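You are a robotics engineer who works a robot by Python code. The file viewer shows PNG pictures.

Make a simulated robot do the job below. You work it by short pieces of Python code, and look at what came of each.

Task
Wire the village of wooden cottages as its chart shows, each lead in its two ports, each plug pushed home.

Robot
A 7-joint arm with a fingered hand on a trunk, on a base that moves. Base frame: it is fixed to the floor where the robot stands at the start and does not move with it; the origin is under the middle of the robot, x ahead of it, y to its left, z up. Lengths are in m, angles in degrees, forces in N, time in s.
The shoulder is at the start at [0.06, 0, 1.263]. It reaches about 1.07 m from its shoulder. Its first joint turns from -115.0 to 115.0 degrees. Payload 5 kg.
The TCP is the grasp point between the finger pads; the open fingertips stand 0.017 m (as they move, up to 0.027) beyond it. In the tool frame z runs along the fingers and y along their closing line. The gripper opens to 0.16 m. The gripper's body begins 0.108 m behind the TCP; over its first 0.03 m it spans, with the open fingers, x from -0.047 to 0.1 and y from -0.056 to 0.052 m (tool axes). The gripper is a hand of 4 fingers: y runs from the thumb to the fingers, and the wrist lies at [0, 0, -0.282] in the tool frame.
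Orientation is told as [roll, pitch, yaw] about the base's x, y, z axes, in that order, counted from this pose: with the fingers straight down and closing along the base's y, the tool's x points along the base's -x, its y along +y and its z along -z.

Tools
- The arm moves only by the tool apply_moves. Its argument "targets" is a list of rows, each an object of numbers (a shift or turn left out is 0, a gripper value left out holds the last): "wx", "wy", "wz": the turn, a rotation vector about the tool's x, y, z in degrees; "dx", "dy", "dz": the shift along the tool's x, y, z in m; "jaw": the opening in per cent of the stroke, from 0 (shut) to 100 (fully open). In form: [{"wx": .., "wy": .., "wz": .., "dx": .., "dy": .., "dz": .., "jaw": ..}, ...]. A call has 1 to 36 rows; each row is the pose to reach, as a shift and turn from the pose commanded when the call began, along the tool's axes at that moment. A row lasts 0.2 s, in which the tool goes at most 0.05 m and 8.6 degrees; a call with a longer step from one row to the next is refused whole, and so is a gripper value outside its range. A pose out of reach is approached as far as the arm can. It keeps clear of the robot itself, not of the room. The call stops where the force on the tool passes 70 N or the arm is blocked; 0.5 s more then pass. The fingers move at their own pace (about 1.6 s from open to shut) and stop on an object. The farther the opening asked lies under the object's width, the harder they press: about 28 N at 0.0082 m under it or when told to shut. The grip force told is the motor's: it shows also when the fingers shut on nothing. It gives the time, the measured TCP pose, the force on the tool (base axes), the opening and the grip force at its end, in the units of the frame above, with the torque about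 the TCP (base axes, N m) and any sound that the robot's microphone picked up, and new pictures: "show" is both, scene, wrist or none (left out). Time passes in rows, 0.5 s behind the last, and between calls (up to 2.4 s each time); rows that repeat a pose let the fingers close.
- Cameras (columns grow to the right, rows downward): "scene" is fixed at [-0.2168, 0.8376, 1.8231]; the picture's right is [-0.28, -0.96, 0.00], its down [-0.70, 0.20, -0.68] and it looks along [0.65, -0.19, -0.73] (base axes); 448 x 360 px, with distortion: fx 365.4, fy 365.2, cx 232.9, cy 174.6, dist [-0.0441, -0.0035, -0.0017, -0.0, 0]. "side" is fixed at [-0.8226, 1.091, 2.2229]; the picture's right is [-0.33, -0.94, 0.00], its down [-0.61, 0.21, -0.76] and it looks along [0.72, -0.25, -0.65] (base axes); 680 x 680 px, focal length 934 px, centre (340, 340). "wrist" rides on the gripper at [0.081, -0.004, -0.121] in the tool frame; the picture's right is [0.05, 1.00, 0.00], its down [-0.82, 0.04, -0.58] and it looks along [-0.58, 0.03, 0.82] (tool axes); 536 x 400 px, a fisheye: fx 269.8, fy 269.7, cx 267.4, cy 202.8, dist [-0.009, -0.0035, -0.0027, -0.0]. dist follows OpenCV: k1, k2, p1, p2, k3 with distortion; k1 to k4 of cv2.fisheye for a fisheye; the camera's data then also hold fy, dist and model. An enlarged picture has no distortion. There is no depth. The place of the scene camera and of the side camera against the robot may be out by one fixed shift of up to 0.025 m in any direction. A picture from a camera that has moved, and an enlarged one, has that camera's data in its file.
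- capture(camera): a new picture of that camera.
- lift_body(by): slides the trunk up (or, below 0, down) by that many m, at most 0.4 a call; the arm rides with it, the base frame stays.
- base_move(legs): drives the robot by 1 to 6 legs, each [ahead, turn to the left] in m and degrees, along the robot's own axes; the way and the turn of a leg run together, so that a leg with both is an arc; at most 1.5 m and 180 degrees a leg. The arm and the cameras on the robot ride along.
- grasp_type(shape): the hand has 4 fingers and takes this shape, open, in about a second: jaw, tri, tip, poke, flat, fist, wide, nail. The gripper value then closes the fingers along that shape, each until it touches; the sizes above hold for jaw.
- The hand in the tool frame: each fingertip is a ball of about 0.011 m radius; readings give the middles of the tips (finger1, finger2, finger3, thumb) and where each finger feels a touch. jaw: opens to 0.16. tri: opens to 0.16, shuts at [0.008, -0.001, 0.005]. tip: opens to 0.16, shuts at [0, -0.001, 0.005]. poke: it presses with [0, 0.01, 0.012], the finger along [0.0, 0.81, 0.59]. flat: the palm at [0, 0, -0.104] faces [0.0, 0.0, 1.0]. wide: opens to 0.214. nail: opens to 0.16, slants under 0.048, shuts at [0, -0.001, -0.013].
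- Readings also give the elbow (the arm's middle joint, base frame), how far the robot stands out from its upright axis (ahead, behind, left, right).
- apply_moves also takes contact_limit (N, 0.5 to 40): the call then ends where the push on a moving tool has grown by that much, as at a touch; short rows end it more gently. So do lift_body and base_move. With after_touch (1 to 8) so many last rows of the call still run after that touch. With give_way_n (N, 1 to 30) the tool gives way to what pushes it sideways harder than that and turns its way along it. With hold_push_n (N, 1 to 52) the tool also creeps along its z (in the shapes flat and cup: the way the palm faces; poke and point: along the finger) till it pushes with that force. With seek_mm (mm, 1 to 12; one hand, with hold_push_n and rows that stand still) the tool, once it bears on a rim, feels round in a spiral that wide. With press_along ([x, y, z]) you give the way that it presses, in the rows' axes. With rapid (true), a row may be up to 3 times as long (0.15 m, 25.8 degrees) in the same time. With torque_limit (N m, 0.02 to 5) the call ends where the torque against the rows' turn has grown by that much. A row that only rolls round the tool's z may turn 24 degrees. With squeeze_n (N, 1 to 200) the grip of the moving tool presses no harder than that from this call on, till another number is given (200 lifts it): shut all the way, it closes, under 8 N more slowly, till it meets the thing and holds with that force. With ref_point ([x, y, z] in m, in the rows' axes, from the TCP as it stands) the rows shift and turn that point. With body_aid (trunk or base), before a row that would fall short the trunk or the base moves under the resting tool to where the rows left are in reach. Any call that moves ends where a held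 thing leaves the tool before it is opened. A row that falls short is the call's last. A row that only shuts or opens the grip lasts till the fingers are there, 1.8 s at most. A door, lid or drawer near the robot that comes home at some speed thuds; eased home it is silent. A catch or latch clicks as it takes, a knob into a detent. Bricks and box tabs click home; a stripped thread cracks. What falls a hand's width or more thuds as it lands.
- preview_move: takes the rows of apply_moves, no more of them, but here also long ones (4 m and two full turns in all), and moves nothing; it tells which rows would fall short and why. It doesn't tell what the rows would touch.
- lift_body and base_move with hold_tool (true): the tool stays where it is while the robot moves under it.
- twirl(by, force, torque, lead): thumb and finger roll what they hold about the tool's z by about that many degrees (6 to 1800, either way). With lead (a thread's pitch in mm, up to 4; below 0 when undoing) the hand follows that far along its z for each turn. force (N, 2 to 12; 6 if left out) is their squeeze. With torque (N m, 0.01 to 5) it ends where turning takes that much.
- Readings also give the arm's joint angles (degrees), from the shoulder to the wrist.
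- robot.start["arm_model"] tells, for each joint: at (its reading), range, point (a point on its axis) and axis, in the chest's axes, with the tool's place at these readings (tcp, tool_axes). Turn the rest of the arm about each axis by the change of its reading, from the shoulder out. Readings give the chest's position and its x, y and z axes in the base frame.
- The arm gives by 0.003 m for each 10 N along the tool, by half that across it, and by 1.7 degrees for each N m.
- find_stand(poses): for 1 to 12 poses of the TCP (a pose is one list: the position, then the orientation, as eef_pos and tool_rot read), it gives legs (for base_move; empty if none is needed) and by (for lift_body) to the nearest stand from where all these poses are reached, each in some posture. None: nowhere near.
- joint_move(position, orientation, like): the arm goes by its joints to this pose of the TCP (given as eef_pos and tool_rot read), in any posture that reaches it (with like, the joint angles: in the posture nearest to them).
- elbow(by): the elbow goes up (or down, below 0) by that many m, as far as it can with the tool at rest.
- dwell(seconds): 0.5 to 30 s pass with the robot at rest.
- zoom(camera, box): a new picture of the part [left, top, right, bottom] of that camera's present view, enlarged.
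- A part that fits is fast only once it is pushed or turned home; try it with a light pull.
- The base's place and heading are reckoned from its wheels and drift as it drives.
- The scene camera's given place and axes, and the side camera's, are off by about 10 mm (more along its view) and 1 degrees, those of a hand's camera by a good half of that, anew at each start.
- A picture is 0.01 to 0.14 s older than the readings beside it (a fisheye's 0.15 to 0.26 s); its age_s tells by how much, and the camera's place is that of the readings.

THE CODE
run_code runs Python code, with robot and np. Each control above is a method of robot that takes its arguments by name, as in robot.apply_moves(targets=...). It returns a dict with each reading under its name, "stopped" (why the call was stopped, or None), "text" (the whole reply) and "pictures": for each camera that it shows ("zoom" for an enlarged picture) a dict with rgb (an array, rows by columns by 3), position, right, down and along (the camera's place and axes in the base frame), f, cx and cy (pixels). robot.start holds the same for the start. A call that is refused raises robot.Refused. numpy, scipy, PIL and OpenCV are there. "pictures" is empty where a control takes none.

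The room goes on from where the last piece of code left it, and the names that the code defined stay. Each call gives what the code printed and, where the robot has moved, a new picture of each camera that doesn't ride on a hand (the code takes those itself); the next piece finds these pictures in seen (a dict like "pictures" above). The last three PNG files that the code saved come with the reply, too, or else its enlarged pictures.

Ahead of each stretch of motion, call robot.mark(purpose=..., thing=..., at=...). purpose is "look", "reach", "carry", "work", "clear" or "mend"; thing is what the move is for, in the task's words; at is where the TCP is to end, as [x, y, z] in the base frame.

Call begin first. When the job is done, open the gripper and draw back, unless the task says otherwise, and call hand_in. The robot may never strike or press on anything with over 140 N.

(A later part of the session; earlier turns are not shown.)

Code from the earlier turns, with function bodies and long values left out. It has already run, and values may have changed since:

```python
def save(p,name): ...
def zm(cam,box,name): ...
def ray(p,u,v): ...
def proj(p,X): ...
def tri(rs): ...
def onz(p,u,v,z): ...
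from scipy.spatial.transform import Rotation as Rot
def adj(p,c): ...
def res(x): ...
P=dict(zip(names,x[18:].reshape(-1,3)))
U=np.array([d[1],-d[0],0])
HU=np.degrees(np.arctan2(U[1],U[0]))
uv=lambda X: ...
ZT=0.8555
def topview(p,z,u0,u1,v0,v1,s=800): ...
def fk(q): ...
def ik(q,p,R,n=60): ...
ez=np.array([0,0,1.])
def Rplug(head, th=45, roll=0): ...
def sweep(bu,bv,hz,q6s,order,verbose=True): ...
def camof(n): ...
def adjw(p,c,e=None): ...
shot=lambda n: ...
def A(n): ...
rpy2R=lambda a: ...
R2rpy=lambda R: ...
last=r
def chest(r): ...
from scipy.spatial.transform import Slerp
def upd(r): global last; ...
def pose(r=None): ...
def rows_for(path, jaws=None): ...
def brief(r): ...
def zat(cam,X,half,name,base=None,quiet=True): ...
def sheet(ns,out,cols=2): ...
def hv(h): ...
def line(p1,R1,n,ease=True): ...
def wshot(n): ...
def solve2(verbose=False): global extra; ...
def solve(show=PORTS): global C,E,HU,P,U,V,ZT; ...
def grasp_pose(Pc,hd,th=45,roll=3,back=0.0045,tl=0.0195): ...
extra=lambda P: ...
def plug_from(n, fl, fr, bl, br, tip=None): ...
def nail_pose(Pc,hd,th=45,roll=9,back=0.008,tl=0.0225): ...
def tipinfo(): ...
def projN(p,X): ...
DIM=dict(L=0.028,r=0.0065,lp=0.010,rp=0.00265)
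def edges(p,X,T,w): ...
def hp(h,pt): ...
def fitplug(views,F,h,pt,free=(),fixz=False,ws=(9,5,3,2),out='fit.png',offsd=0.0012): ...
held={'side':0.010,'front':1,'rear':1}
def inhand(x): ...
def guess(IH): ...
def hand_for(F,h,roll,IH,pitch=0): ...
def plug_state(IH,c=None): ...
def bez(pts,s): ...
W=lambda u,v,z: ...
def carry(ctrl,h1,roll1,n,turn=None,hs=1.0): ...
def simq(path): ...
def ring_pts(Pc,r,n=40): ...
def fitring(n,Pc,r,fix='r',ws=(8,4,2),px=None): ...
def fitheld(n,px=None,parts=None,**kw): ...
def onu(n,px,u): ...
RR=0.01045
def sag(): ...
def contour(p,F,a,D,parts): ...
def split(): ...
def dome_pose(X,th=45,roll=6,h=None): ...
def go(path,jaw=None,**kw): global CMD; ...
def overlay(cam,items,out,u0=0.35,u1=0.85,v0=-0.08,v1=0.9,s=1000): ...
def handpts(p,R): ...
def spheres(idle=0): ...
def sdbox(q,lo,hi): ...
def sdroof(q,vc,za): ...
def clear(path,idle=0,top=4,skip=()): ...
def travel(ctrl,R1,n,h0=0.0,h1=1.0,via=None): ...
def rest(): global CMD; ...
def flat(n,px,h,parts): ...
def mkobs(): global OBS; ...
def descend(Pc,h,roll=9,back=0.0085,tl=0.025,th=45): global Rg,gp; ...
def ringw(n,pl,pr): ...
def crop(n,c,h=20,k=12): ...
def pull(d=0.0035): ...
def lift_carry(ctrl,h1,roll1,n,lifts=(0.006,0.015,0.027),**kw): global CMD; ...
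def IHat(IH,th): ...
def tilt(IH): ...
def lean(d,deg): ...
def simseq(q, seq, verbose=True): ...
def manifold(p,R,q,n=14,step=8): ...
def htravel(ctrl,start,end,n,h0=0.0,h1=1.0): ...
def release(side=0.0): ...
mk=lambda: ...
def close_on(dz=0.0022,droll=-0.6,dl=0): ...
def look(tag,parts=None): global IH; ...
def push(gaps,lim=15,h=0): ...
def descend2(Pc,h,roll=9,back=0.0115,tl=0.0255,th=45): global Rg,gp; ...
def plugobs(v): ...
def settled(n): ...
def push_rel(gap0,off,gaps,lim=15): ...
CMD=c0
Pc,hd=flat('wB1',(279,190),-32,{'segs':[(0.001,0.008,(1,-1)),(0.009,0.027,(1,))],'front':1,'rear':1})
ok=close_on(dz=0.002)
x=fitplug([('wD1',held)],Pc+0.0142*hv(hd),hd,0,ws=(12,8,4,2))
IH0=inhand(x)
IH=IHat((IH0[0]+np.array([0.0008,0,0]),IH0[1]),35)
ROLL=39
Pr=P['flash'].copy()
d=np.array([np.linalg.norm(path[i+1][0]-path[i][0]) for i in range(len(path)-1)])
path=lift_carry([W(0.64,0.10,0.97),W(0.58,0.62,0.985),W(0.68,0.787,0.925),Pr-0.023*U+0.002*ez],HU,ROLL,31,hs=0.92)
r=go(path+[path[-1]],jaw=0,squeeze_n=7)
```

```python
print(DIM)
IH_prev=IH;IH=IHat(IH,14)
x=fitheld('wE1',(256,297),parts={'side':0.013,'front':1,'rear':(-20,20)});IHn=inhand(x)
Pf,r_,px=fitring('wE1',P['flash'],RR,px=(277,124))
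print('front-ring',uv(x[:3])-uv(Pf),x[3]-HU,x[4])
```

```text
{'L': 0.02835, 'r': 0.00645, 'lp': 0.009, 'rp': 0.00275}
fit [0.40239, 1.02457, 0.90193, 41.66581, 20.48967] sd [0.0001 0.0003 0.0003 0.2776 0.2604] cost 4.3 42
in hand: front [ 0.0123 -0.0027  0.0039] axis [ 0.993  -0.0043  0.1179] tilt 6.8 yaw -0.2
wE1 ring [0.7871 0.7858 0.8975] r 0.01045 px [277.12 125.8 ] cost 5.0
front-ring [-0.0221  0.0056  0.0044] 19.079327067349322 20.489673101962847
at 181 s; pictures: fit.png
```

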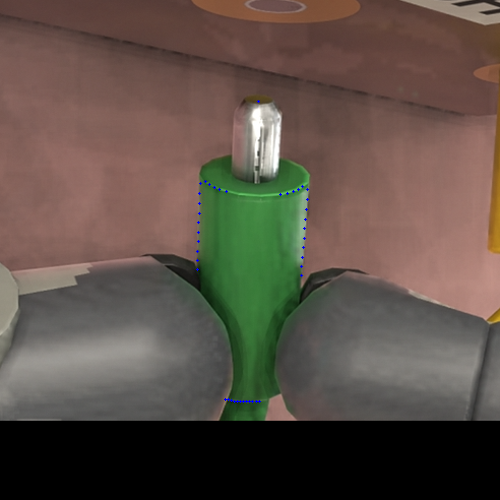

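```python
IH=IHn;Pr=Pf.copy()
print(uv(settled('wE')),uv(pose()[0]),uv(CMD[0]))
def signpts():
    pass
for th in (7,12,17,22,30):
    for ro in (39,44,49,54):
        ih=IHat(IHn,th)
        print(th,ro,end='')
        clear([hand_for(P['flash']-g*U,HU,ro,ih) for g in (0.012,0.006,0.0)],1,6)
for th in (7,17):
    p,R=hand_for(P['flash'],HU,47,IHat(IHn,th));print('cam',uv(p+R@np.array([.1,-.004,-.125])),'wrist',uv(p+R@np.array([0,0,-.282])))
    path=line(p,R,8);simq(path);print(robot.preview_move(targets=rows_for(path))['text'])
zat('side',W(0.86,0.8,0.97),110,'s_sign');zat('scene',W(0.84,0.8,0.95),80,'c_sign')
```

```text
[0.7505 0.7861 0.9003] [0.7527 0.7868 0.9009] [0.7512 0.7862 0.9027]
7 39  clear: [(('idleU', 'box'), np.float64(-3.7), 0), (('th', 'box'), np.float64(1.5), 2), (('f2', 'box'), np.float64(2.9), 2), (('body', 'box'), np.float64(11.2), 2), (('th', 'table'), np.float64(18.4), 0), (('idleL', 'box'), np.float64(30.9), 2)]
7 44  clear: [(('th', 'box'), np.float64(1.5), 2), (('idleU', 'box'), np.float64(2.6), 0), (('f2', 'box'), np.float64(2.9), 2), (('body', 'box'), np.float64(5.1), 2), (('th', 'table'), np.float64(14.4), 0), (('cam', 'box'), np.float64(27.6), 1)]
7 49  clear: [(('body', 'box'), np.float64(0.3), 2), (('th', 'box'), np.float64(1.5), 2), (('f2', 'box'), np.float64(2.9), 2), (('idleU', 'box'), np.float64(8.3), 0), (('th', 'table'), np.float64(10.5), 0), (('cam', 'box'), np.float64(22.5), 1)]
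7 54  clear: [(('body', 'box'), np.float64(-2.8), 2), (('th', 'box'), np.float64(1.4), 2), (('th', 'table'), np.float64(2.8), 0), (('f2', 'box'), np.float64(2.9), 2), (('idleU', 'box'), np.float64(13.5), 0), (('cam', 'box'), np.float64(19.6), 1)]
12 39  clear: [(('idleU', 'box'), np.float64(-1.4), 0), (('th', 'box'), np.float64(3.2), 2), (('f2', 'box'), np.float64(4.4), 2), (('body', 'box'), np.float64(16.7), 2), (('th', 'table'), np.float64(18.4), 0), (('idleL', 'box'), np.float64(30.3), 2)]
12 44  clear: [(('th', 'box'), np.float64(3.2), 2), (('f2', 'box'), np.float64(4.4), 2), (('idleU', 'box'), np.float64(4.7), 0), (('body', 'box'), np.float64(11.1), 2), (('th', 'table'), np.float64(14.4), 0), (('idleL', 'box'), np.float64(30.9), 2)]
12 49  clear: [(('th', 'box'), np.float64(3.2), 2), (('f2', 'box'), np.float64(4.4), 2), (('body', 'box'), np.float64(6.8), 2), (('th', 'table'), np.float64(10.1), 0), (('idleU', 'box'), np.float64(10.2), 0), (('cam', 'box'), np.float64(28.2), 1)]
12 54  clear: [(('th', 'table'), np.float64(2.4), 0), (('th', 'box'), np.float64(3.2), 2), (('body', 'box'), np.float64(4.1), 2), (('f2', 'box'), np.float64(4.4), 2), (('idleU', 'box'), np.float64(15.2), 0), (('cam', 'box'), np.float64(25.6), 1)]
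17 39  clear: [(('idleU', 'box'), np.float64(0.8), 0), (('th', 'box'), np.float64(4.6), 2), (('f2', 'box'), np.float64(5.7), 2), (('th', 'table'), np.float64(18.2), 0), (('body', 'box'), np.float64(23.0), 2), (('idleL', 'box'), np.float64(29.6), 2)]
17 44  clear: [(('th', 'box'), np.float64(4.6), 2), (('f2', 'box'), np.float64(5.7), 2), (('idleU', 'box'), np.float64(6.7), 0), (('th', 'table'), np.float64(14.2), 0), (('body', 'box'), np.float64(18.1), 2), (('idleL', 'box'), np.float64(29.9), 2)]
17 49  clear: [(('th', 'box'), np.float64(4.6), 2), (('f2', 'box'), np.float64(5.7), 2), (('th', 'table'), np.float64(9.4), 0), (('idleU', 'box'), np.float64(12.1), 0), (('body', 'box'), np.float64(14.3), 2), (('idleL', 'box'), np.float64(31.3), 2)]
17 54  clear: [(('th', 'table'), np.float64(1.8), 0), (('th', 'box'), np.float64(4.6), 2), (('f2', 'box'), np.float64(5.7), 2), (('body', 'box'), np.float64(11.9), 2), (('idleU', 'box'), np.float64(16.9), 0), (('cam', 'box'), np.float64(29.3), 1)]
22 39  clear: [(('idleU', 'box'), np.float64(3.0), 0), (('th', 'box'), np.float64(6.0), 2), (('f2', 'box'), np.float64(7.0), 2), (('th', 'table'), np.float64(17.9), 0), (('idleL', 'box'), np.float64(28.7), 2), (('body', 'box'), np.float64(30.1), 2)]
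22 44  clear: [(('th', 'box'), np.float64(6.0), 2), (('f2', 'box'), np.float64(7.0), 2), (('idleU', 'box'), np.float64(8.7), 0), (('th', 'table'), np.float64(14.0), 0), (('body', 'box'), np.float64(25.7), 2), (('idleL', 'box'), np.float64(28.8), 2)]
22 49  clear: [(('th', 'box'), np.float64(6.0), 2), (('f2', 'box'), np.float64(7.0), 2), (('th', 'table'), np.float64(8.4), 0), (('idleU', 'box'), np.float64(13.9), 0), (('body', 'box'), np.float64(22.4), 2), (('idleL', 'box'), np.float64(30.0), 2)]
22 54  clear: [(('th', 'table'), np.float64(0.9), 0), (('th', 'box'), np.float64(6.0), 2), (('f2', 'box'), np.float64(7.0), 2), (('idleU', 'box'), np.float64(18.5), 0), (('body', 'box'), np.float64(20.3), 2), (('cam', 'box'), np.float64(31.1), 2)]
30 39  clear: [(('idleU', 'box'), np.float64(6.3), 0), (('th', 'box'), np.float64(8.1), 2), (('f2', 'box'), np.float64(9.0), 2), (('th', 'table'), np.float64(17.2), 0), (('idleL', 'box'), np.float64(26.8), 2), (('f2', 'p_glow'), np.float64(35.4), 2)]
30 44  clear: [(('th', 'box'), np.float64(8.1), 2), (('f2', 'box'), np.float64(9.0), 2), (('idleU', 'box'), np.float64(11.9), 0), (('th', 'table'), np.float64(13.3), 0), (('idleL', 'box'), np.float64(26.8), 2), (('body', 'box'), np.float64(38.8), 2)]
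30 49  clear: [(('th', 'table'), np.float64(6.3), 0), (('th', 'box'), np.float64(8.1), 2), (('f2', 'box'), np.float64(9.0), 2), (('idleU', 'box'), np.float64(16.8), 0), (('idleL', 'box'), np.float64(27.7), 2), (('body', 'box'), np.float64(36.2), 2)]
30 54  clear: [(('th', 'table'), np.float64(-1.0), 0), (('th', 'box'), np.float64(8.1), 2), (('f2', 'box'), np.float64(9.0), 2), (('idleU', 'box'), np.float64(21.1), 0), (('idleL', 'box'), np.float64(29.5), 2), (('body', 'box'), np.float64(34.5), 2)]
cam [0.8626 0.8889 0.9925] wrist [0.7442 0.9916 1.093 ]
end q [ -38.  104.  -25.    3.  200. -110.  -14.] min [ -44.   91.  -25.    3.  146. -110.  -16.] max [-38. 107.   1.  39. 200. -74.  -6.] maxstep [ 1. 11.  7. 23.  9. 13.  6.]
would fall short: row 3, 4, 5, 6, 7, 8 (row 3: the arm is stretched; short by 0.003 m and 3.0 degrees; no clear posture reaches the last pose from here; it does with the base 0.2 m ahead and 0.0 to the left and the trunk moved by -0.15; with body_aid the robot looks for a place from which the rows are in reach)
fingertips at the last pose, as now bent (base frame): [[0.471, 0.974, 0.984], [0.416, 1.026, 0.917], [0.418, 0.946, 0.98], [0.407, 1.045, 0.898]]
cam [0.8372 0.8985 1.0013] wrist [0.6956 0.9847 1.0862]
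end q [ -41.  105.  -20.    5.  187. -103.  -16.] min [ -44.   90.  -20.    5.  145. -103.  -16.] max [-41. 107.   1.  41. 187. -72.  -5.] maxstep [ 1. 10.  6. 21.  7. 12.  6.]
would fall short: row 4, 5, 6, 7, 8 (row 4: the arm is stretched; short by 0.005 m and 4.0 degrees; no clear posture reaches the last pose from here; it does with the base 0.2 m ahead and 0.0 to the left; it does with the tool turned by [23.0, -1.0, 20.0] degrees about the base axes; with body_aid the robot looks for a place from which the rows are in reach)
fingertips at the last pose, as now bent (base frame): [[0.467, 0.977, 0.988], [0.413, 1.025, 0.917], [0.419, 0.942, 0.977], [0.404, 1.044, 0.898]]
at 181 s; pictures: scene, side, s_sign.png, c_sign.png
```

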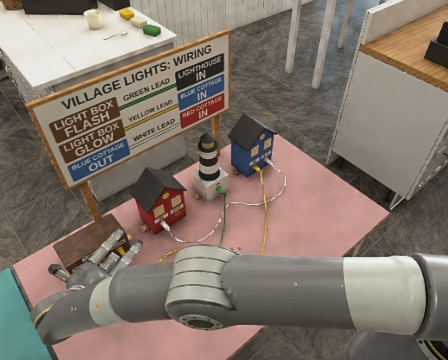

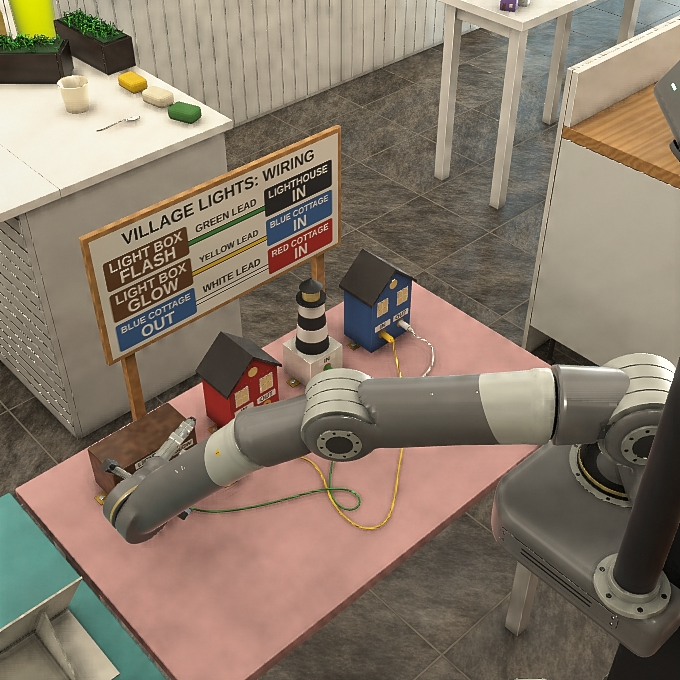

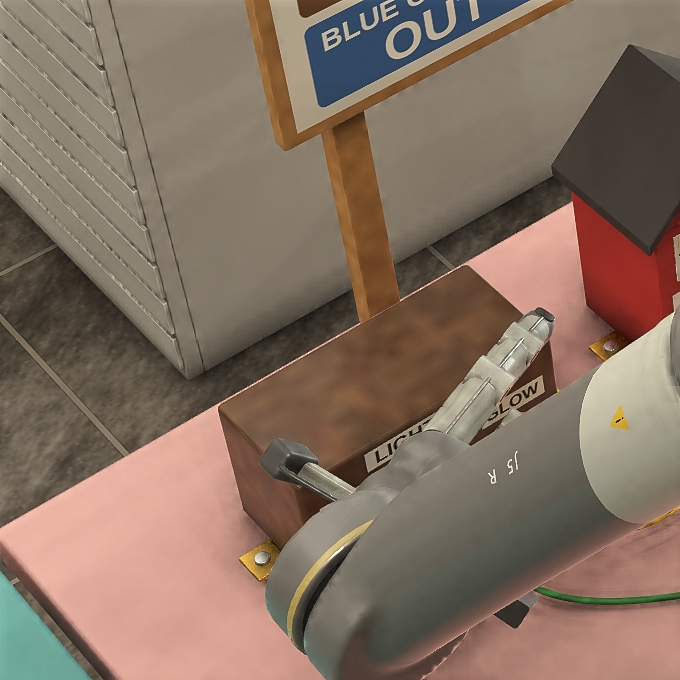

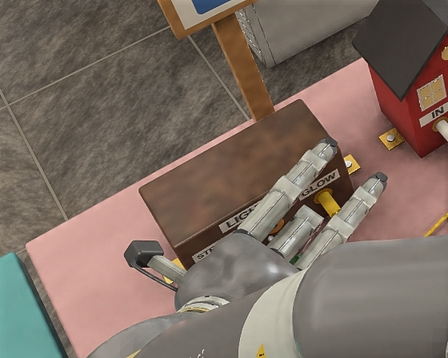

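```python
print('yellow',[tuple(uv(onz(A('side'),*p,ZT+0.002)).round(3)[:2].tolist()) for p in [(205,487),(218,489),(235,483),(250,468),(275,457),(310,460),(326,480)]])
print('yellow w',[tuple(uv(onz(A('wE'),*p,ZT+0.002)).round(3)[:2].tolist()) for p in [(305,266),(318,272),(335,268),(348,262)]])
print('green w',[tuple(uv(onz(A('wE'),*p,ZT+0.002)).round(3)[:2].tolist()) for p in [(245,283),(260,305),(290,324),(330,335),(365,340)]])
Rt=Rplug(HU,45,12);pt_=W(0.705,0.82,0.8665)
for t in last['fingertips']:print(uv(pt_+Rt@np.array(t)))
p1=htravel([W(0.725,0.80,0.905),pt_+0.018*ez-0.005*U],(HU,35,39),(HU,45,12),7,0,0.85)
p2=[(pt_+h*ez-b*U,Rt) for h,b in [(0.013,0.004),(0.009,0.0025),(0.006,0.0013),(0.003,0.0005),(0.0005,0),(-0.002,0)]]
clear(p1,0.5,5);clear(p2[:5],0.5,5);simq(p1+p2)
print(robot.preview_move(targets=rows_for(p1+p2))['text'])
tail=IH[0]-0.0385*IH[1]
print([round((p+R@tail)[2]-ZT,4) for p,R in p1+p2])
```

```text
yellow [(0.728, 0.732), (0.708, 0.717), (0.698, 0.684), (0.708, 0.64), (0.697, 0.587), (0.645, 0.542), (0.586, 0.553)]
yellow w [(0.698, 0.714), (0.689, 0.696), (0.689, 0.669), (0.692, 0.646)]
green w [(0.693, 0.777), (0.672, 0.762), (0.646, 0.727), (0.613, 0.663), (0.571, 0.574)]
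[0.724  0.7195 0.9127]
[0.6972 0.811  0.8766]
[0.6817 0.7097 0.871 ]
[0.6951 0.8385 0.8736]
  clear: [(('th', 'table'), np.float64(16.4), 6), (('idleL', 'table'), np.float64(19.1), 6), (('f2', 'table'), np.float64(25.7), 6), (('idleU', 'p_glow'), np.float64(26.0), 6), (('idleU', 'box'), np.float64(26.8), 0)]
  clear: [(('th', 'table'), np.float64(-1.1), 4), (('idleL', 'table'), np.float64(1.6), 4), (('f2', 'table'), np.float64(8.2), 4), (('idleU', 'p_glow'), np.float64(9.4), 4), (('idleL', 'p_glow'), np.float64(28.3), 3)]
end q [-62.  82. -26.  77. 115. -22.  39.] min [-63.  77. -27.  52. 114. -63.  -0.] max [-46.  85.  -6.  80. 140. -21.  39.] maxstep [ 5.  4.  6.  8.  7.  9. 11.]
every row is in reach
fingertips at the last pose, as now bent (base frame): [[0.392, 0.943, 0.909], [0.332, 1.017, 0.874], [0.357, 0.917, 0.868], [0.32, 1.042, 0.87]]
[np.float64(0.0301), np.float64(0.0286), np.float64(0.0257), np.float64(0.0214), np.float64(0.016), np.float64(0.0108), np.float64(0.007), np.float64(0.002), np.float64(-0.002), np.float64(-0.005), np.float64(-0.008), np.float64(-0.0105), np.float64(-0.013)]
at 181 s; pictures: scene, side
```

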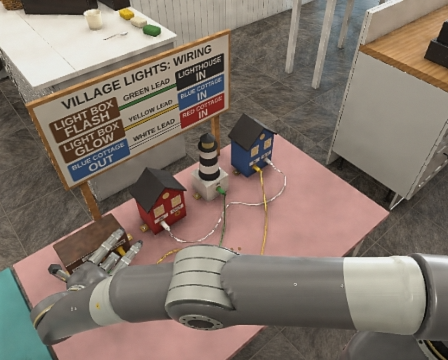

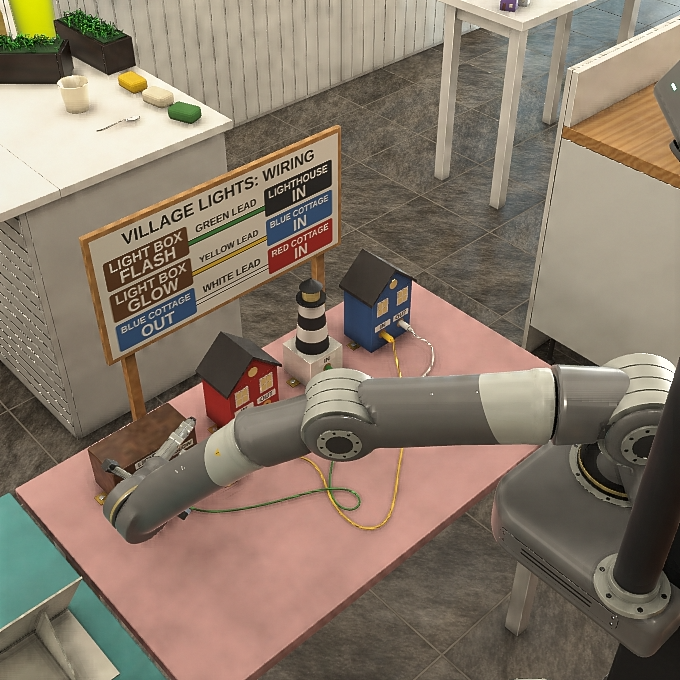

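```python
pt_=W(0.705,0.84,0.8665)
p1=htravel([W(0.728,0.81,0.905),pt_+0.018*ez-0.005*U],(HU,35,39),(HU,45,12),8,0,0.88)
p2=[(pt_+h*ez-b*U,Rt) for h,b in [(0.013,0.004),(0.009,0.0025),(0.006,0.0013),(0.003,0.0005),(0.0005,0),(-0.002,0)]]
clear(p1,0.5,4);print(robot.preview_move(targets=rows_for(p1+p2))['text'][:60])
robot.mark(purpose='mend',thing='green plug tipped in the pinch: level it on the table',at=[float(x) for x in pt_])
r=go(p1,jaw=0,squeeze_n=6)
r=go(p2,jaw=0,squeeze_n=6,contact_limit=3.5);tipinfo()
wshot('wF');zat('wrist',guess(IHat(IH,38))[0]-0.008*U,58,'wF1','wF')
```

```text
clear: [(('th', 'table'), np.float64(16.1), 0), (('idleL', 'table'), np.float64(19.1), 7), (('idleL', 'p_glow'), np.float64(23.2), 5), (('idleU', 'p_glow'), np.float64(24.8), 7)]
every row is in reach
fingertips at the last pose, as now be
t 183.5 stop stopped in row 8: the held thing left the tool; the commande | uvz [0.7023 0.8404 0.884 ] cmd [0.7    0.84   0.8845] rot [16.8, 43.1, -145.9] F [-0.3  0.  -0.1] open 0.0 grip 4.3 q [-60.1, 78.3, -22.0, 76.3, 119.4, -26.4, 32.6] heard None
   tips [[0.0298, 0.1035, 0.0002], [0.0001, 0.0066, -0.013], [-0.0294, 0.105, -0.0007], [-0.0002, -0.0132, -0.0152]] touch None
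t 185.0 stop stopped in row 5: the force on the tool changed by as much a | uvz [0.7062 0.8399 0.8725] cmd [0.705  0.84   0.8645] rot [16.9, 43.1, -145.6] F [ 0.3 -0.2  1.5] open 0.0 grip 6.3 q [-59.3, 80.0, -21.4, 74.1, 119.6, -27.1, 32.4] heard None
   tips [[0.03, 0.095, 0.0045], [0.0001, 0.0066, -0.013], [-0.0296, 0.096, 0.004], [0.0002, -0.0125, -0.0151]] touch [None, None, [-0.037, 0.0937, 0.0111], None]
 tips z-ZT [np.float64(0.0506), np.float64(0.0236), np.float64(0.0104), np.float64(0.0211)]
 touch z-ZT [None, None, np.float64(-0.0001), None]
at 185 s; pictures: scene, side, wF.png, wF1.png
```

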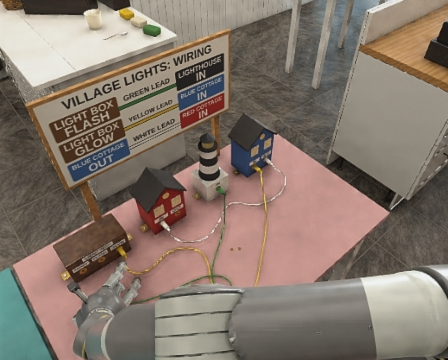

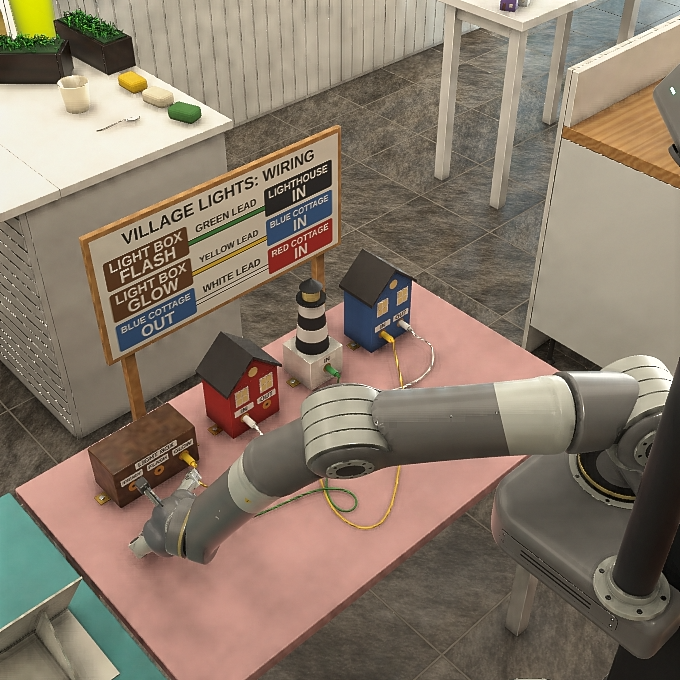

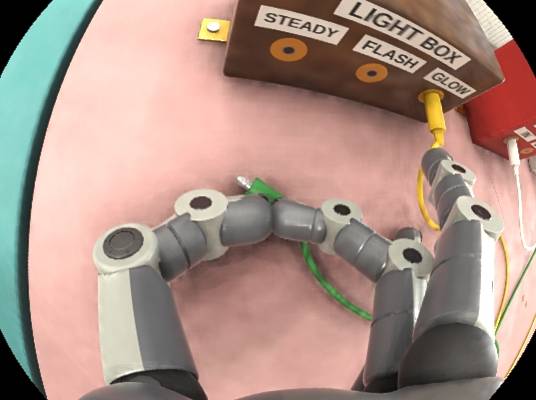

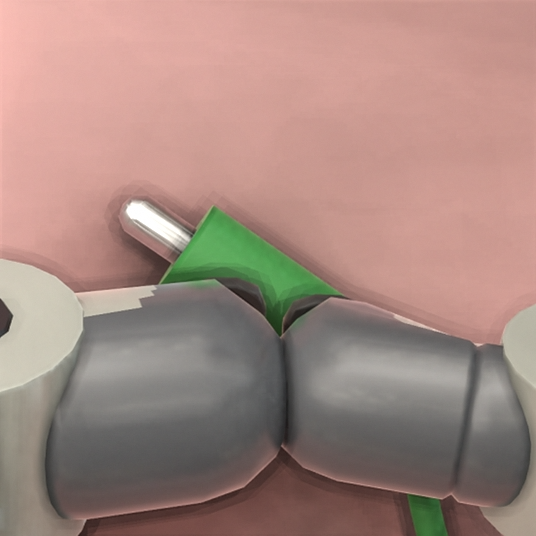

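```python
cam=A('wF1')
Fr=onz(cam,188,245,ZT+0.00645);Tp=onz(cam,126,205,ZT+0.00645)
d=Tp-Fr;print(uv(Fr),uv(Tp),np.linalg.norm(d),np.degrees(np.arctan2(d[1],d[0]))-HU)
x=fitplug([('wF1',{'segs':[(0.001,0.016,(1,))],'front':1,'pin':0.001})],Fr,np.degrees(np.arctan2(d[1],d[0])),0,fixz=True,ws=(8,5,3,2))
print(uv(x[:3]),x[3]-HU,'centre',uv(x[:3]-0.0142*hv(x[3])),'tail',uv(x[:3]-0.0385*hv(x[3])))
print('green w',[tuple(uv(onz(A('wF'),*p,ZT+0.002)).round(3)[:2].tolist()) for p in [(305,245),(312,268),(330,292),(350,307),(370,318)]])
print('yellow w',[tuple(uv(onz(A('wF'),*p,ZT+0.002)).round(3)[:2].tolist()) for p in [(422,190),(426,212),(436,228)]])
print(uv(CMD[0]),uv(pose()[0]),uv(settled('wF')))
p_,R_=pose();print([uv(p_+R_@np.array(t)) for t in last['fingertips']])
zat('scene',W(0.70,0.84,ZT),45,'c_g')
```

```text
[0.7162 0.8518 0.8659] [0.7206 0.8599 0.8659] 0.009242477343279007 61.59122643654412
fit [0.3338, 1.06196, 0.86585, 82.22045, 0.00343] sd [0.     0.     0.0001 0.1672 0.0999] cost 4.5 26
[0.7161 0.8523 0.8658] 59.63396706508372 centre [0.7089 0.84   0.8658] tail [0.6966 0.8191 0.8658]
green w [(0.684, 0.817), (0.671, 0.812), (0.655, 0.799), (0.644, 0.783), (0.634, 0.766)]
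yellow w [(0.728, 0.714), (0.711, 0.711), (0.698, 0.699)]
[0.704 0.84  0.872] [0.7062 0.8399 0.8725] [0.7069 0.8389 0.8724]
[array([0.731 , 0.7508, 0.91  ]), array([0.6972, 0.8354, 0.8831]), array([0.688 , 0.741 , 0.8699]), array([0.6958, 0.8544, 0.8805])]
at 185 s; pictures: fit.png, c_g.png
```

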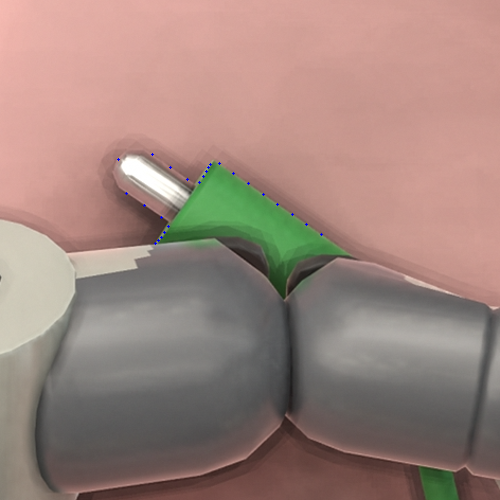

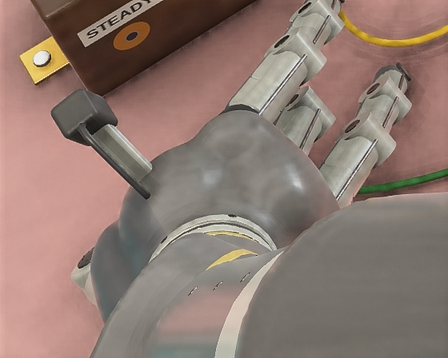

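```python
Rn=Rplug(HU-12,35,6)
f2=np.array([0,0.0335,-0.012]);thb=np.array([0,-0.035,-0.0145])
def npose(bu,bv,R,f2,thb,hgt):
    p=W(bu,bv,0.88)-R@f2;p[2]+=ZT+hgt-(p+R@thb)[2];return p
ps=npose(0.7082,0.8118,Rn,f2,thb,0.0155)
c0=CMD;up=[(c0[0]+0.006*ez,c0[1]),(c0[0]+0.013*ez,c0[1])];CMD=up[-1]
p1=up+line(ps+0.018*ez,Rn,4);CMD=c0
clear(p1,0.0,4);clear([(ps,Rn)],0,5);simq(p1)
for t in [f2,thb,[0.03,.124,-.014],[-.03,.124,-.014]]:print(uv(ps+Rn@np.array(t)))
print(robot.preview_move(targets=rows_for(p1+[(ps,Rn)]))['text'][:60])
robot.mark(purpose='mend',thing='dropped green plug: swing it straight for a new grip',at=[float(x) for x in ps])
r=go(p1,jaw=[0,29,29,29,29,29],squeeze_n=5);tipinfo()
wshot('wG');zat('wrist',W(0.707,0.838,0.866),85,'wG1','wG')
```

```text
clear: [(('th', 'table'), np.float64(9.3), 0), (('f2', 'table'), np.float64(20.2), 0), (('idleL', 'table'), np.float64(21.1), 5), (('idleU', 'p_glow'), np.float64(23.1), 5)]
  clear: [(('idleL', 'table'), np.float64(3.1), 0), (('th', 'table'), np.float64(3.5), 0), (('f2', 'table'), np.float64(8.3), 0), (('idleU', 'p_glow'), np.float64(10.0), 0), (('idleU', 'table'), np.float64(37.3), 0)]
end q [-45.  77.  -5.  64. 137. -40.  19.] min [-61.  77. -23.  64. 118. -40.  19.] max [-45.  79.  -5.  77. 137. -26.  34.] maxstep [5. 1. 6. 4. 6. 4. 5.]
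[0.7082 0.8118 0.88  ]
[0.721  0.8789 0.8749]
[0.7128 0.7208 0.9082]
[0.664  0.7275 0.874 ]
every row is in reach
fingertips at the last pose, as now be
t 186.8 stop  | uvz [0.7239 0.8424 0.8845] cmd [0.7216 0.842  0.8848] rot [7.5, 34.1, -165.3] F [ 0.4 -1.3  0.1] open 0.0475 grip 0.1 q [-44.4, 77.7, -3.7, 63.0, 137.7, -41.1, 17.8] heard None
   tips [[0.0303, 0.125, -0.0152], [0.0, 0.0325, -0.0119], [-0.0299, 0.1243, -0.0151], [0.0005, -0.0354, -0.0142]] touch None
 tips z-ZT [np.float64(0.0681), np.float64(0.0384), np.float64(0.0342), np.float64(0.0332)]
at 187 s; pictures: scene, side, wG.png, wG1.png
```

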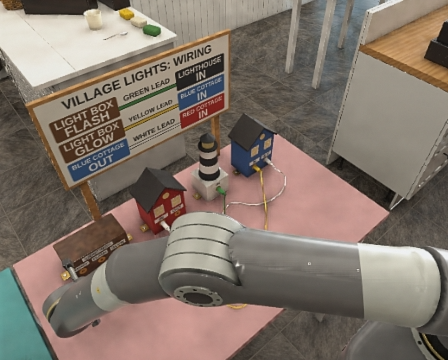

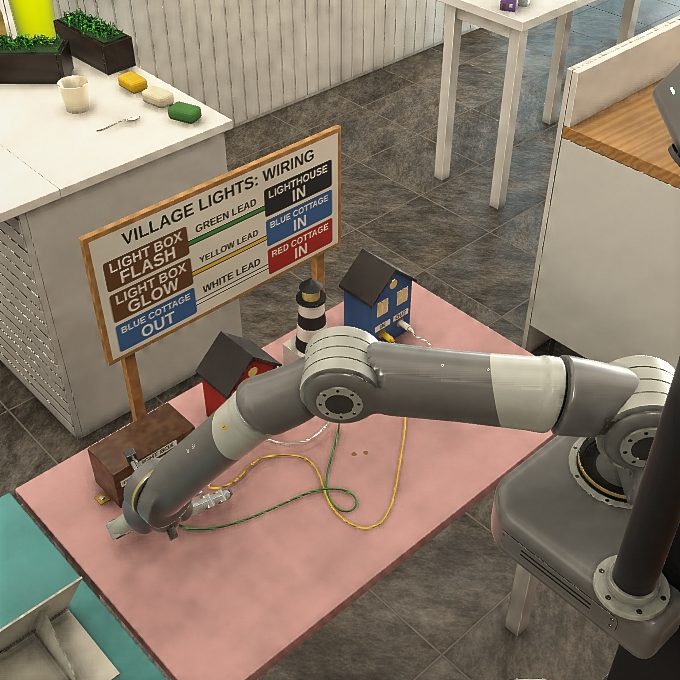

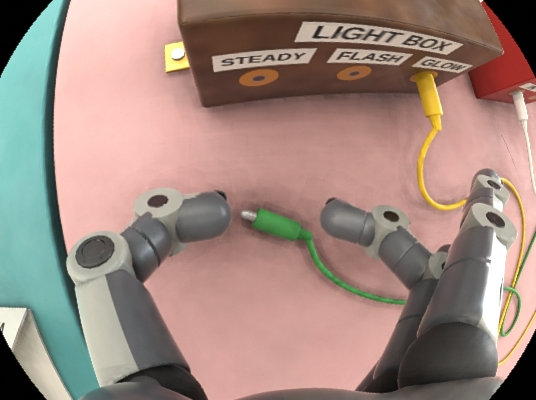

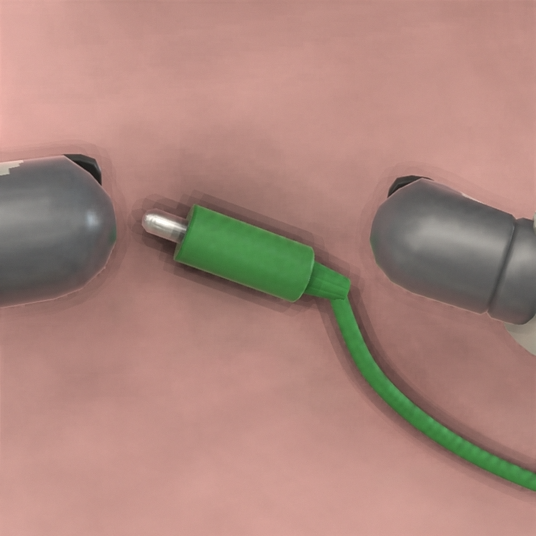

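```python
Pc,hd=flat('wG1',(186,235),HU+60,{'segs':[(0.001,0.027,(1,-1))],'front':1,'rear':1});print(uv(Pc),hd-HU)
off=CMD[0]-settled('wG');print('cmd - camera-based TCP',uv(off),'cmd - reading',uv(CMD[0]-pose()[0]))
Pc_c=Pc+np.r_[off[:2],0]*0.6
th0=hd-HU;piv=uv(Pc_c+0.008*hv(hd))[:2]
f2=np.array(last['fingertips'][1]);thb=np.array(last['fingertips'][3])
def ball(th,stand,rad=0.026):
    t=np.radians(th);a=np.array([np.cos(t),np.sin(t)]);n=np.array([np.sin(t),-np.cos(t)])
    return piv-rad*a+(0.0032+stand)*n-np.array([0.002,0.0067])
st=npose(*ball(th0,0.008),Rn,f2,thb,0.0152)
sw=[(st+0.009*ez,Rn),(st+0.003*ez,Rn),(st,Rn)]+[(npose(*ball(t,s),Rn,f2,thb,0.0152),Rn) for t,s in [(th0,0.002),(50,0),(38,0),(26,0),(14,0),(4,0)]]
for p,R in sw:print(uv(p),uv(p+R@f2),uv(p+R@thb),uv(p+R@np.array([-.03,.124,-.015])))
clear(sw,0,4)
```

```text
fit [0.33255, 1.06242, 0.86495, 82.44264, 0.00916] sd [0.0001 0.0001 0.0003 0.174  0.1011] cost 5.5 37
[0.708  0.8409 0.8649] 59.85615902415584
cmd - camera-based TCP [-0.001   0.0002 -0.    ] cmd - reading [-0.0022 -0.0004  0.0003]
[0.7192 0.8424 0.8755] [0.706  0.8132 0.8886] [0.7192 0.8796 0.8836] [0.661  0.7281 0.8835]
[0.7192 0.8424 0.8695] [0.706  0.8132 0.8826] [0.7192 0.8796 0.8776] [0.661  0.7281 0.8775]
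[0.7192 0.8424 0.8665] [0.706  0.8132 0.8796] [0.7192 0.8796 0.8746] [0.661  0.7281 0.8745]
[0.714  0.8454 0.8665] [0.7008 0.8162 0.8796] [0.714  0.8826 0.8746] [0.6558 0.7311 0.8745]
[0.7083 0.8485 0.8665] [0.6951 0.8193 0.8796] [0.7083 0.8858 0.8746] [0.6501 0.7343 0.8745]
[0.7041 0.8519 0.8665] [0.6909 0.8227 0.8796] [0.7041 0.8892 0.8746] [0.6459 0.7377 0.8745]
[0.7006 0.8562 0.8665] [0.6874 0.827  0.8796] [0.7006 0.8935 0.8746] [0.6424 0.742  0.8745]
[0.6981 0.8611 0.8665] [0.6849 0.8319 0.8796] [0.6981 0.8983 0.8746] [0.6399 0.7468 0.8745]
[0.6969 0.8655 0.8665] [0.6837 0.8363 0.8796] [0.6969 0.9027 0.8746] [0.6387 0.7512 0.8745]
  clear: [(('idleL', 'table'), np.float64(2.8), 2), (('th', 'table'), np.float64(3.2), 2), (('f2', 'table'), np.float64(8.0), 2), (('idleU', 'p_glow'), np.float64(10.3), 2)]
at 187 s; pictures: fit.png
```

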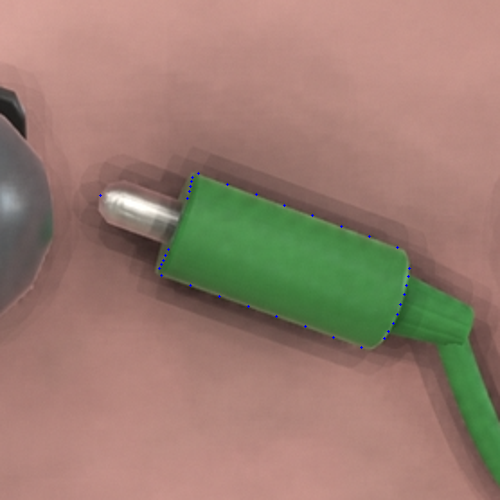

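```python
sw=[(p+0.0003*ez,R) for p,R in sw]
robot.mark(purpose='mend',thing='dropped green plug: swing it straight for a new grip',at=[float(x) for x in sw[-1][0]])
r=go(sw,jaw=29,contact_limit=5);tipinfo()
wshot('wH');zat('wrist',W(0.70,0.85,0.866),85,'wH1','wH')
```

```text
t 189.5 stop  | uvz [0.6987 0.8646 0.867 ] cmd [0.6969 0.8655 0.8668] rot [7.5, 34.3, -165.3] F [-0.7 -0.6 -0.4] open 0.0475 grip 0.1 q [-47.1, 79.8, -3.4, 61.7, 137.7, -42.5, 21.1] heard None
   tips [[0.0303, 0.125, -0.0152], [0.0, 0.0325, -0.0119], [-0.0299, 0.1243, -0.0151], [0.0005, -0.0354, -0.0142]] touch None
 tips z-ZT [np.float64(0.0506), np.float64(0.0208), np.float64(0.0165), np.float64(0.0157)]
at 190 s; pictures: scene, side, wH.png, wH1.png
```

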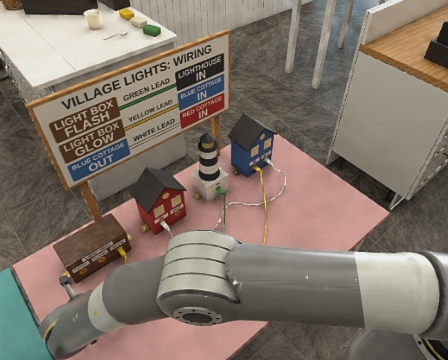

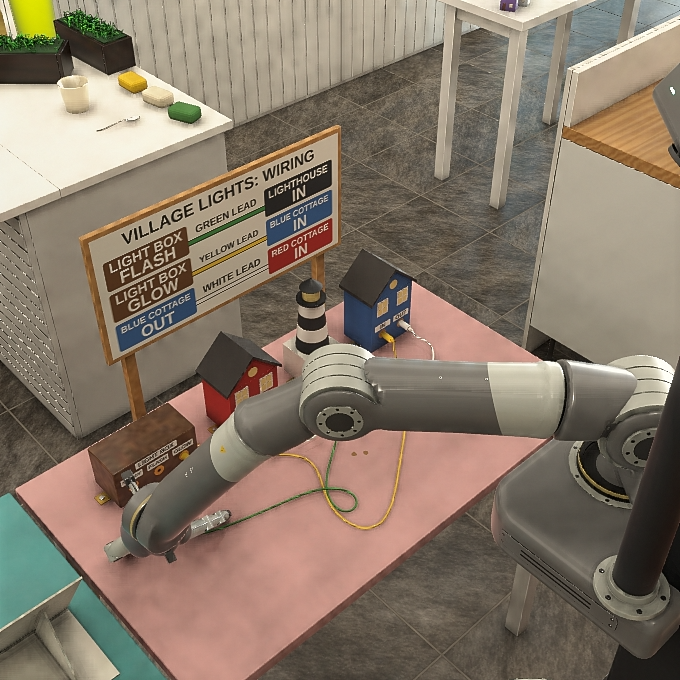

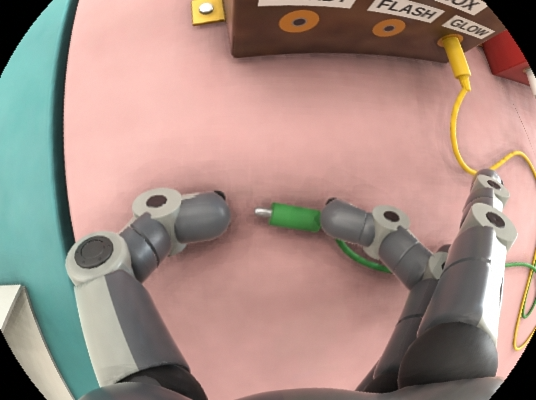

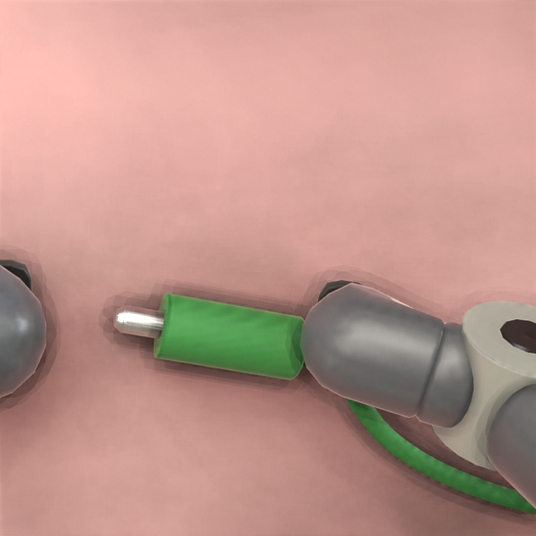

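```python
Pc,hd=flat('wH1',(162,326),HU+72,{'segs':[(0.001,0.027,(1,-1))],'front':1});print(uv(Pc),hd-HU)
print('tail end',uv(Pc-0.0243*hv(hd)),'pin tip',uv(Pc+0.0232*hv(hd)))
print('green w',[tuple(uv(onz(A('wH'),*p,ZT+0.002)).round(3)[:2].tolist()) for p in [(341,243),(352,255),(370,264),(386,268)]])
print('green side',[tuple(uv(onz(A('side'),*p,ZT+0.002)).round(3)[:2].tolist()) for p in [(213,530),(235,523),(270,510),(300,496)]])
print('cmd - camera-based TCP',uv(CMD[0]-settled('wH')),'cmd - reading',uv(CMD[0]-pose()[0]))
th0=hd-HU;piv=uv(Pc-0.0243*hv(hd))[:2]+np.array([-0.001,0])
def tball(th,stand,rad=0.033,dp=(0,0)):
    t=np.radians(th);a=np.array([np.cos(t),np.sin(t)]);n=np.array([-np.sin(t),np.cos(t)])
    return piv+np.array(dp)+rad*a+stand*n
def tpose(b,R,hgt):
    p=W(b[0],b[1],0.88)-R@thb;p[2]+=ZT+hgt-(p+R@thb)[2];return p
st=tpose(tball(th0,0.026),Rn,0.0156)
c0=CMD[0]
mid=[c0+0.007*ez+0.002*U,c0+0.013*ez+(st-c0)*0.2,c0+0.015*ez+(st-c0)*0.6,c0+0.011*ez+(st-c0)*0.95,st+0.004*ez,st]
arc=[tpose(tball(t,s,dp=(0.004*k,0)),Rn,0.0156) for t,s,k in [(th0,0.0195,0),(60,0.0195,.2),(46,0.019,.4),(32,0.018,.6),(18,0.0165,.8),(6,0.0158,1),(-4,0.0155,1)]]
sw=[(p,Rn) for p in mid+arc]
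for p,R in sw:print(uv(p+R@thb),uv(p+R@f2),uv(p+R@np.array([-.03,.124,-.015])))
clear(sw,0,4);simq(sw)
```

```text
fit [0.30579, 1.06903, 0.86583, 93.03248, 0.01083] sd [0.0001 0.     0.0001 0.1991 0.1016] cost 4.1 28
[0.6882 0.8562 0.8658] 70.44599462230556
tail end [0.68   0.8333 0.8658] pin tip [0.6959 0.8781 0.8658]
green w [(0.668, 0.83), (0.658, 0.824), (0.649, 0.812), (0.643, 0.8)]
green side [(0.637, 0.781), (0.622, 0.742), (0.603, 0.677), (0.59, 0.615)]
cmd - camera-based TCP [-0.0021  0.0001  0.0011] cmd - reading [-0.0018  0.0009 -0.0002]
[0.6989 0.9027 0.8819] [0.6857 0.8363 0.8869] [0.6407 0.7512 0.8818]
[0.6906 0.8968 0.8879] [0.6774 0.8303 0.8929] [0.6324 0.7453 0.8878]
[0.6781 0.885  0.89  ] [0.6649 0.8185 0.8949] [0.6199 0.7335 0.8899]
[0.6672 0.8746 0.886 ] [0.654  0.8081 0.8909] [0.6089 0.7231 0.8859]
[0.6656 0.8731 0.879 ] [0.6524 0.8066 0.884 ] [0.6074 0.7216 0.8789]
[0.6656 0.8731 0.875 ] [0.6524 0.8066 0.88  ] [0.6074 0.7216 0.8749]
[0.6717 0.8709 0.875 ] [0.6585 0.8045 0.88  ] [0.6135 0.7194 0.8749]
[0.6795 0.8716 0.875 ] [0.6663 0.8052 0.88  ] [0.6212 0.7201 0.8749]
[0.6899 0.8702 0.875 ] [0.6767 0.8038 0.88  ] [0.6317 0.7188 0.8749]
[0.6999 0.8661 0.875 ] [0.6867 0.7996 0.88  ] [0.6417 0.7146 0.8749]
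[0.7085 0.8592 0.875 ] [0.6953 0.7927 0.88  ] [0.6503 0.7077 0.8749]
[0.7142 0.8525 0.875 ] [0.701 0.786 0.88 ] [0.656  0.701  0.8749]
[0.717  0.8465 0.875 ] [0.7038 0.78   0.88  ] [0.6588 0.695  0.8749]
  clear: [(('idleL', 'table'), np.float64(3.2), 5), (('th', 'table'), np.float64(3.6), 5), (('f2', 'table'), np.float64(8.4), 5), (('f2', 'p_glow'), np.float64(24.7), 12)]
end q [-45.  77.  -7.  70. 132. -34.  22.] min [-51.  74.  -9.  63. 132. -42.  22.] max [-45.  79.  -4.  75. 137. -34.  29.] maxstep [1. 2. 2. 5. 2. 3. 2.]
at 190 s; pictures: fit.png
```

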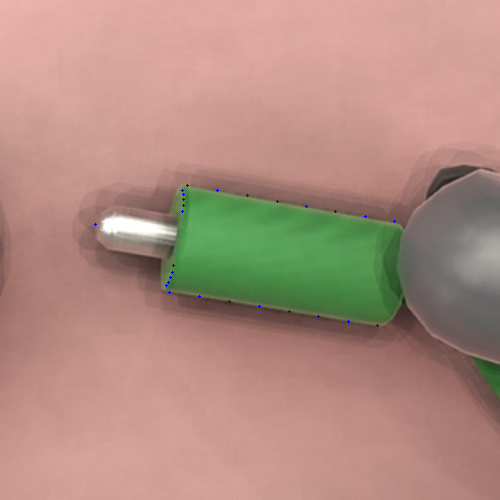

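```python
Rn2=Rplug(HU-10,35,10);sl=Slerp([0,1],Rot.from_matrix(np.array([Rn,Rn2])))
th_now=CMD[0]+Rn@thb;th_st=tpose(tball(th0,0.026),Rn2,0.0158)+Rn2@thb
mids=[(0,0.007,0.2),(0.2,0.012,0.5),(0.6,0.013,0.8),(0.95,0.009,1),(1,0.003,1),(1,0,1)]
sw=[]
for s_,h_,t_ in mids:
    R=sl(t_).as_matrix();sw.append((th_now+(th_st-th_now)*s_+h_*ez+(0.002*U if s_==0 else 0)-R@thb,R))
sw+=[(tpose(tball(t,s,dp=(0.004*k,0)),Rn2,0.0158),Rn2) for t,s,k in [(th0,0.0195,0),(60,0.0195,.2),(46,0.019,.4),(32,0.018,.6),(18,0.0165,.8),(6,0.0158,1),(-3,0.0155,1)]]
clear(sw,0,4)
robot.mark(purpose='mend',thing='dropped green plug: swing it straight for a new grip',at=[float(x) for x in sw[-1][0]])
r=go(sw,jaw=29,contact_limit=5);tipinfo()
wshot('wI');zat('wrist',W(0.705,0.835,0.866),85,'wI1','wI')
```

```text
clear: [(('th', 'table'), np.float64(4.6), 5), (('idleL', 'table'), np.float64(12.3), 0), (('f2', 'table'), np.float64(12.4), 5), (('f2', 'p_glow'), np.float64(25.0), 12)]
t 195.2 stop  | uvz [0.7194 0.8101 0.8688] cmd [0.718  0.8093 0.8696] rot [12.4, 33.9, -160.8] F [-0.9  0.6  0.3] open 0.0475 grip 0.0 q [-44.2, 77.8, -5.3, 66.4, 134.8, -39.9, 17.5] heard None
   tips [[0.0303, 0.125, -0.0152], [0.0, 0.0325, -0.0119], [-0.0299, 0.1243, -0.0151], [0.0005, -0.0354, -0.0142]] touch [None, None, None, [-0.0052, -0.0352, -0.0016]]
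 tips z-ZT [np.float64(0.0609), np.float64(0.0248), np.float64(0.0271), np.float64(0.0149)]
 touch z-ZT [None, None, None, np.float64(0.0015)]
at 195 s; pictures: scene, side, wI.png, wI1.png
```

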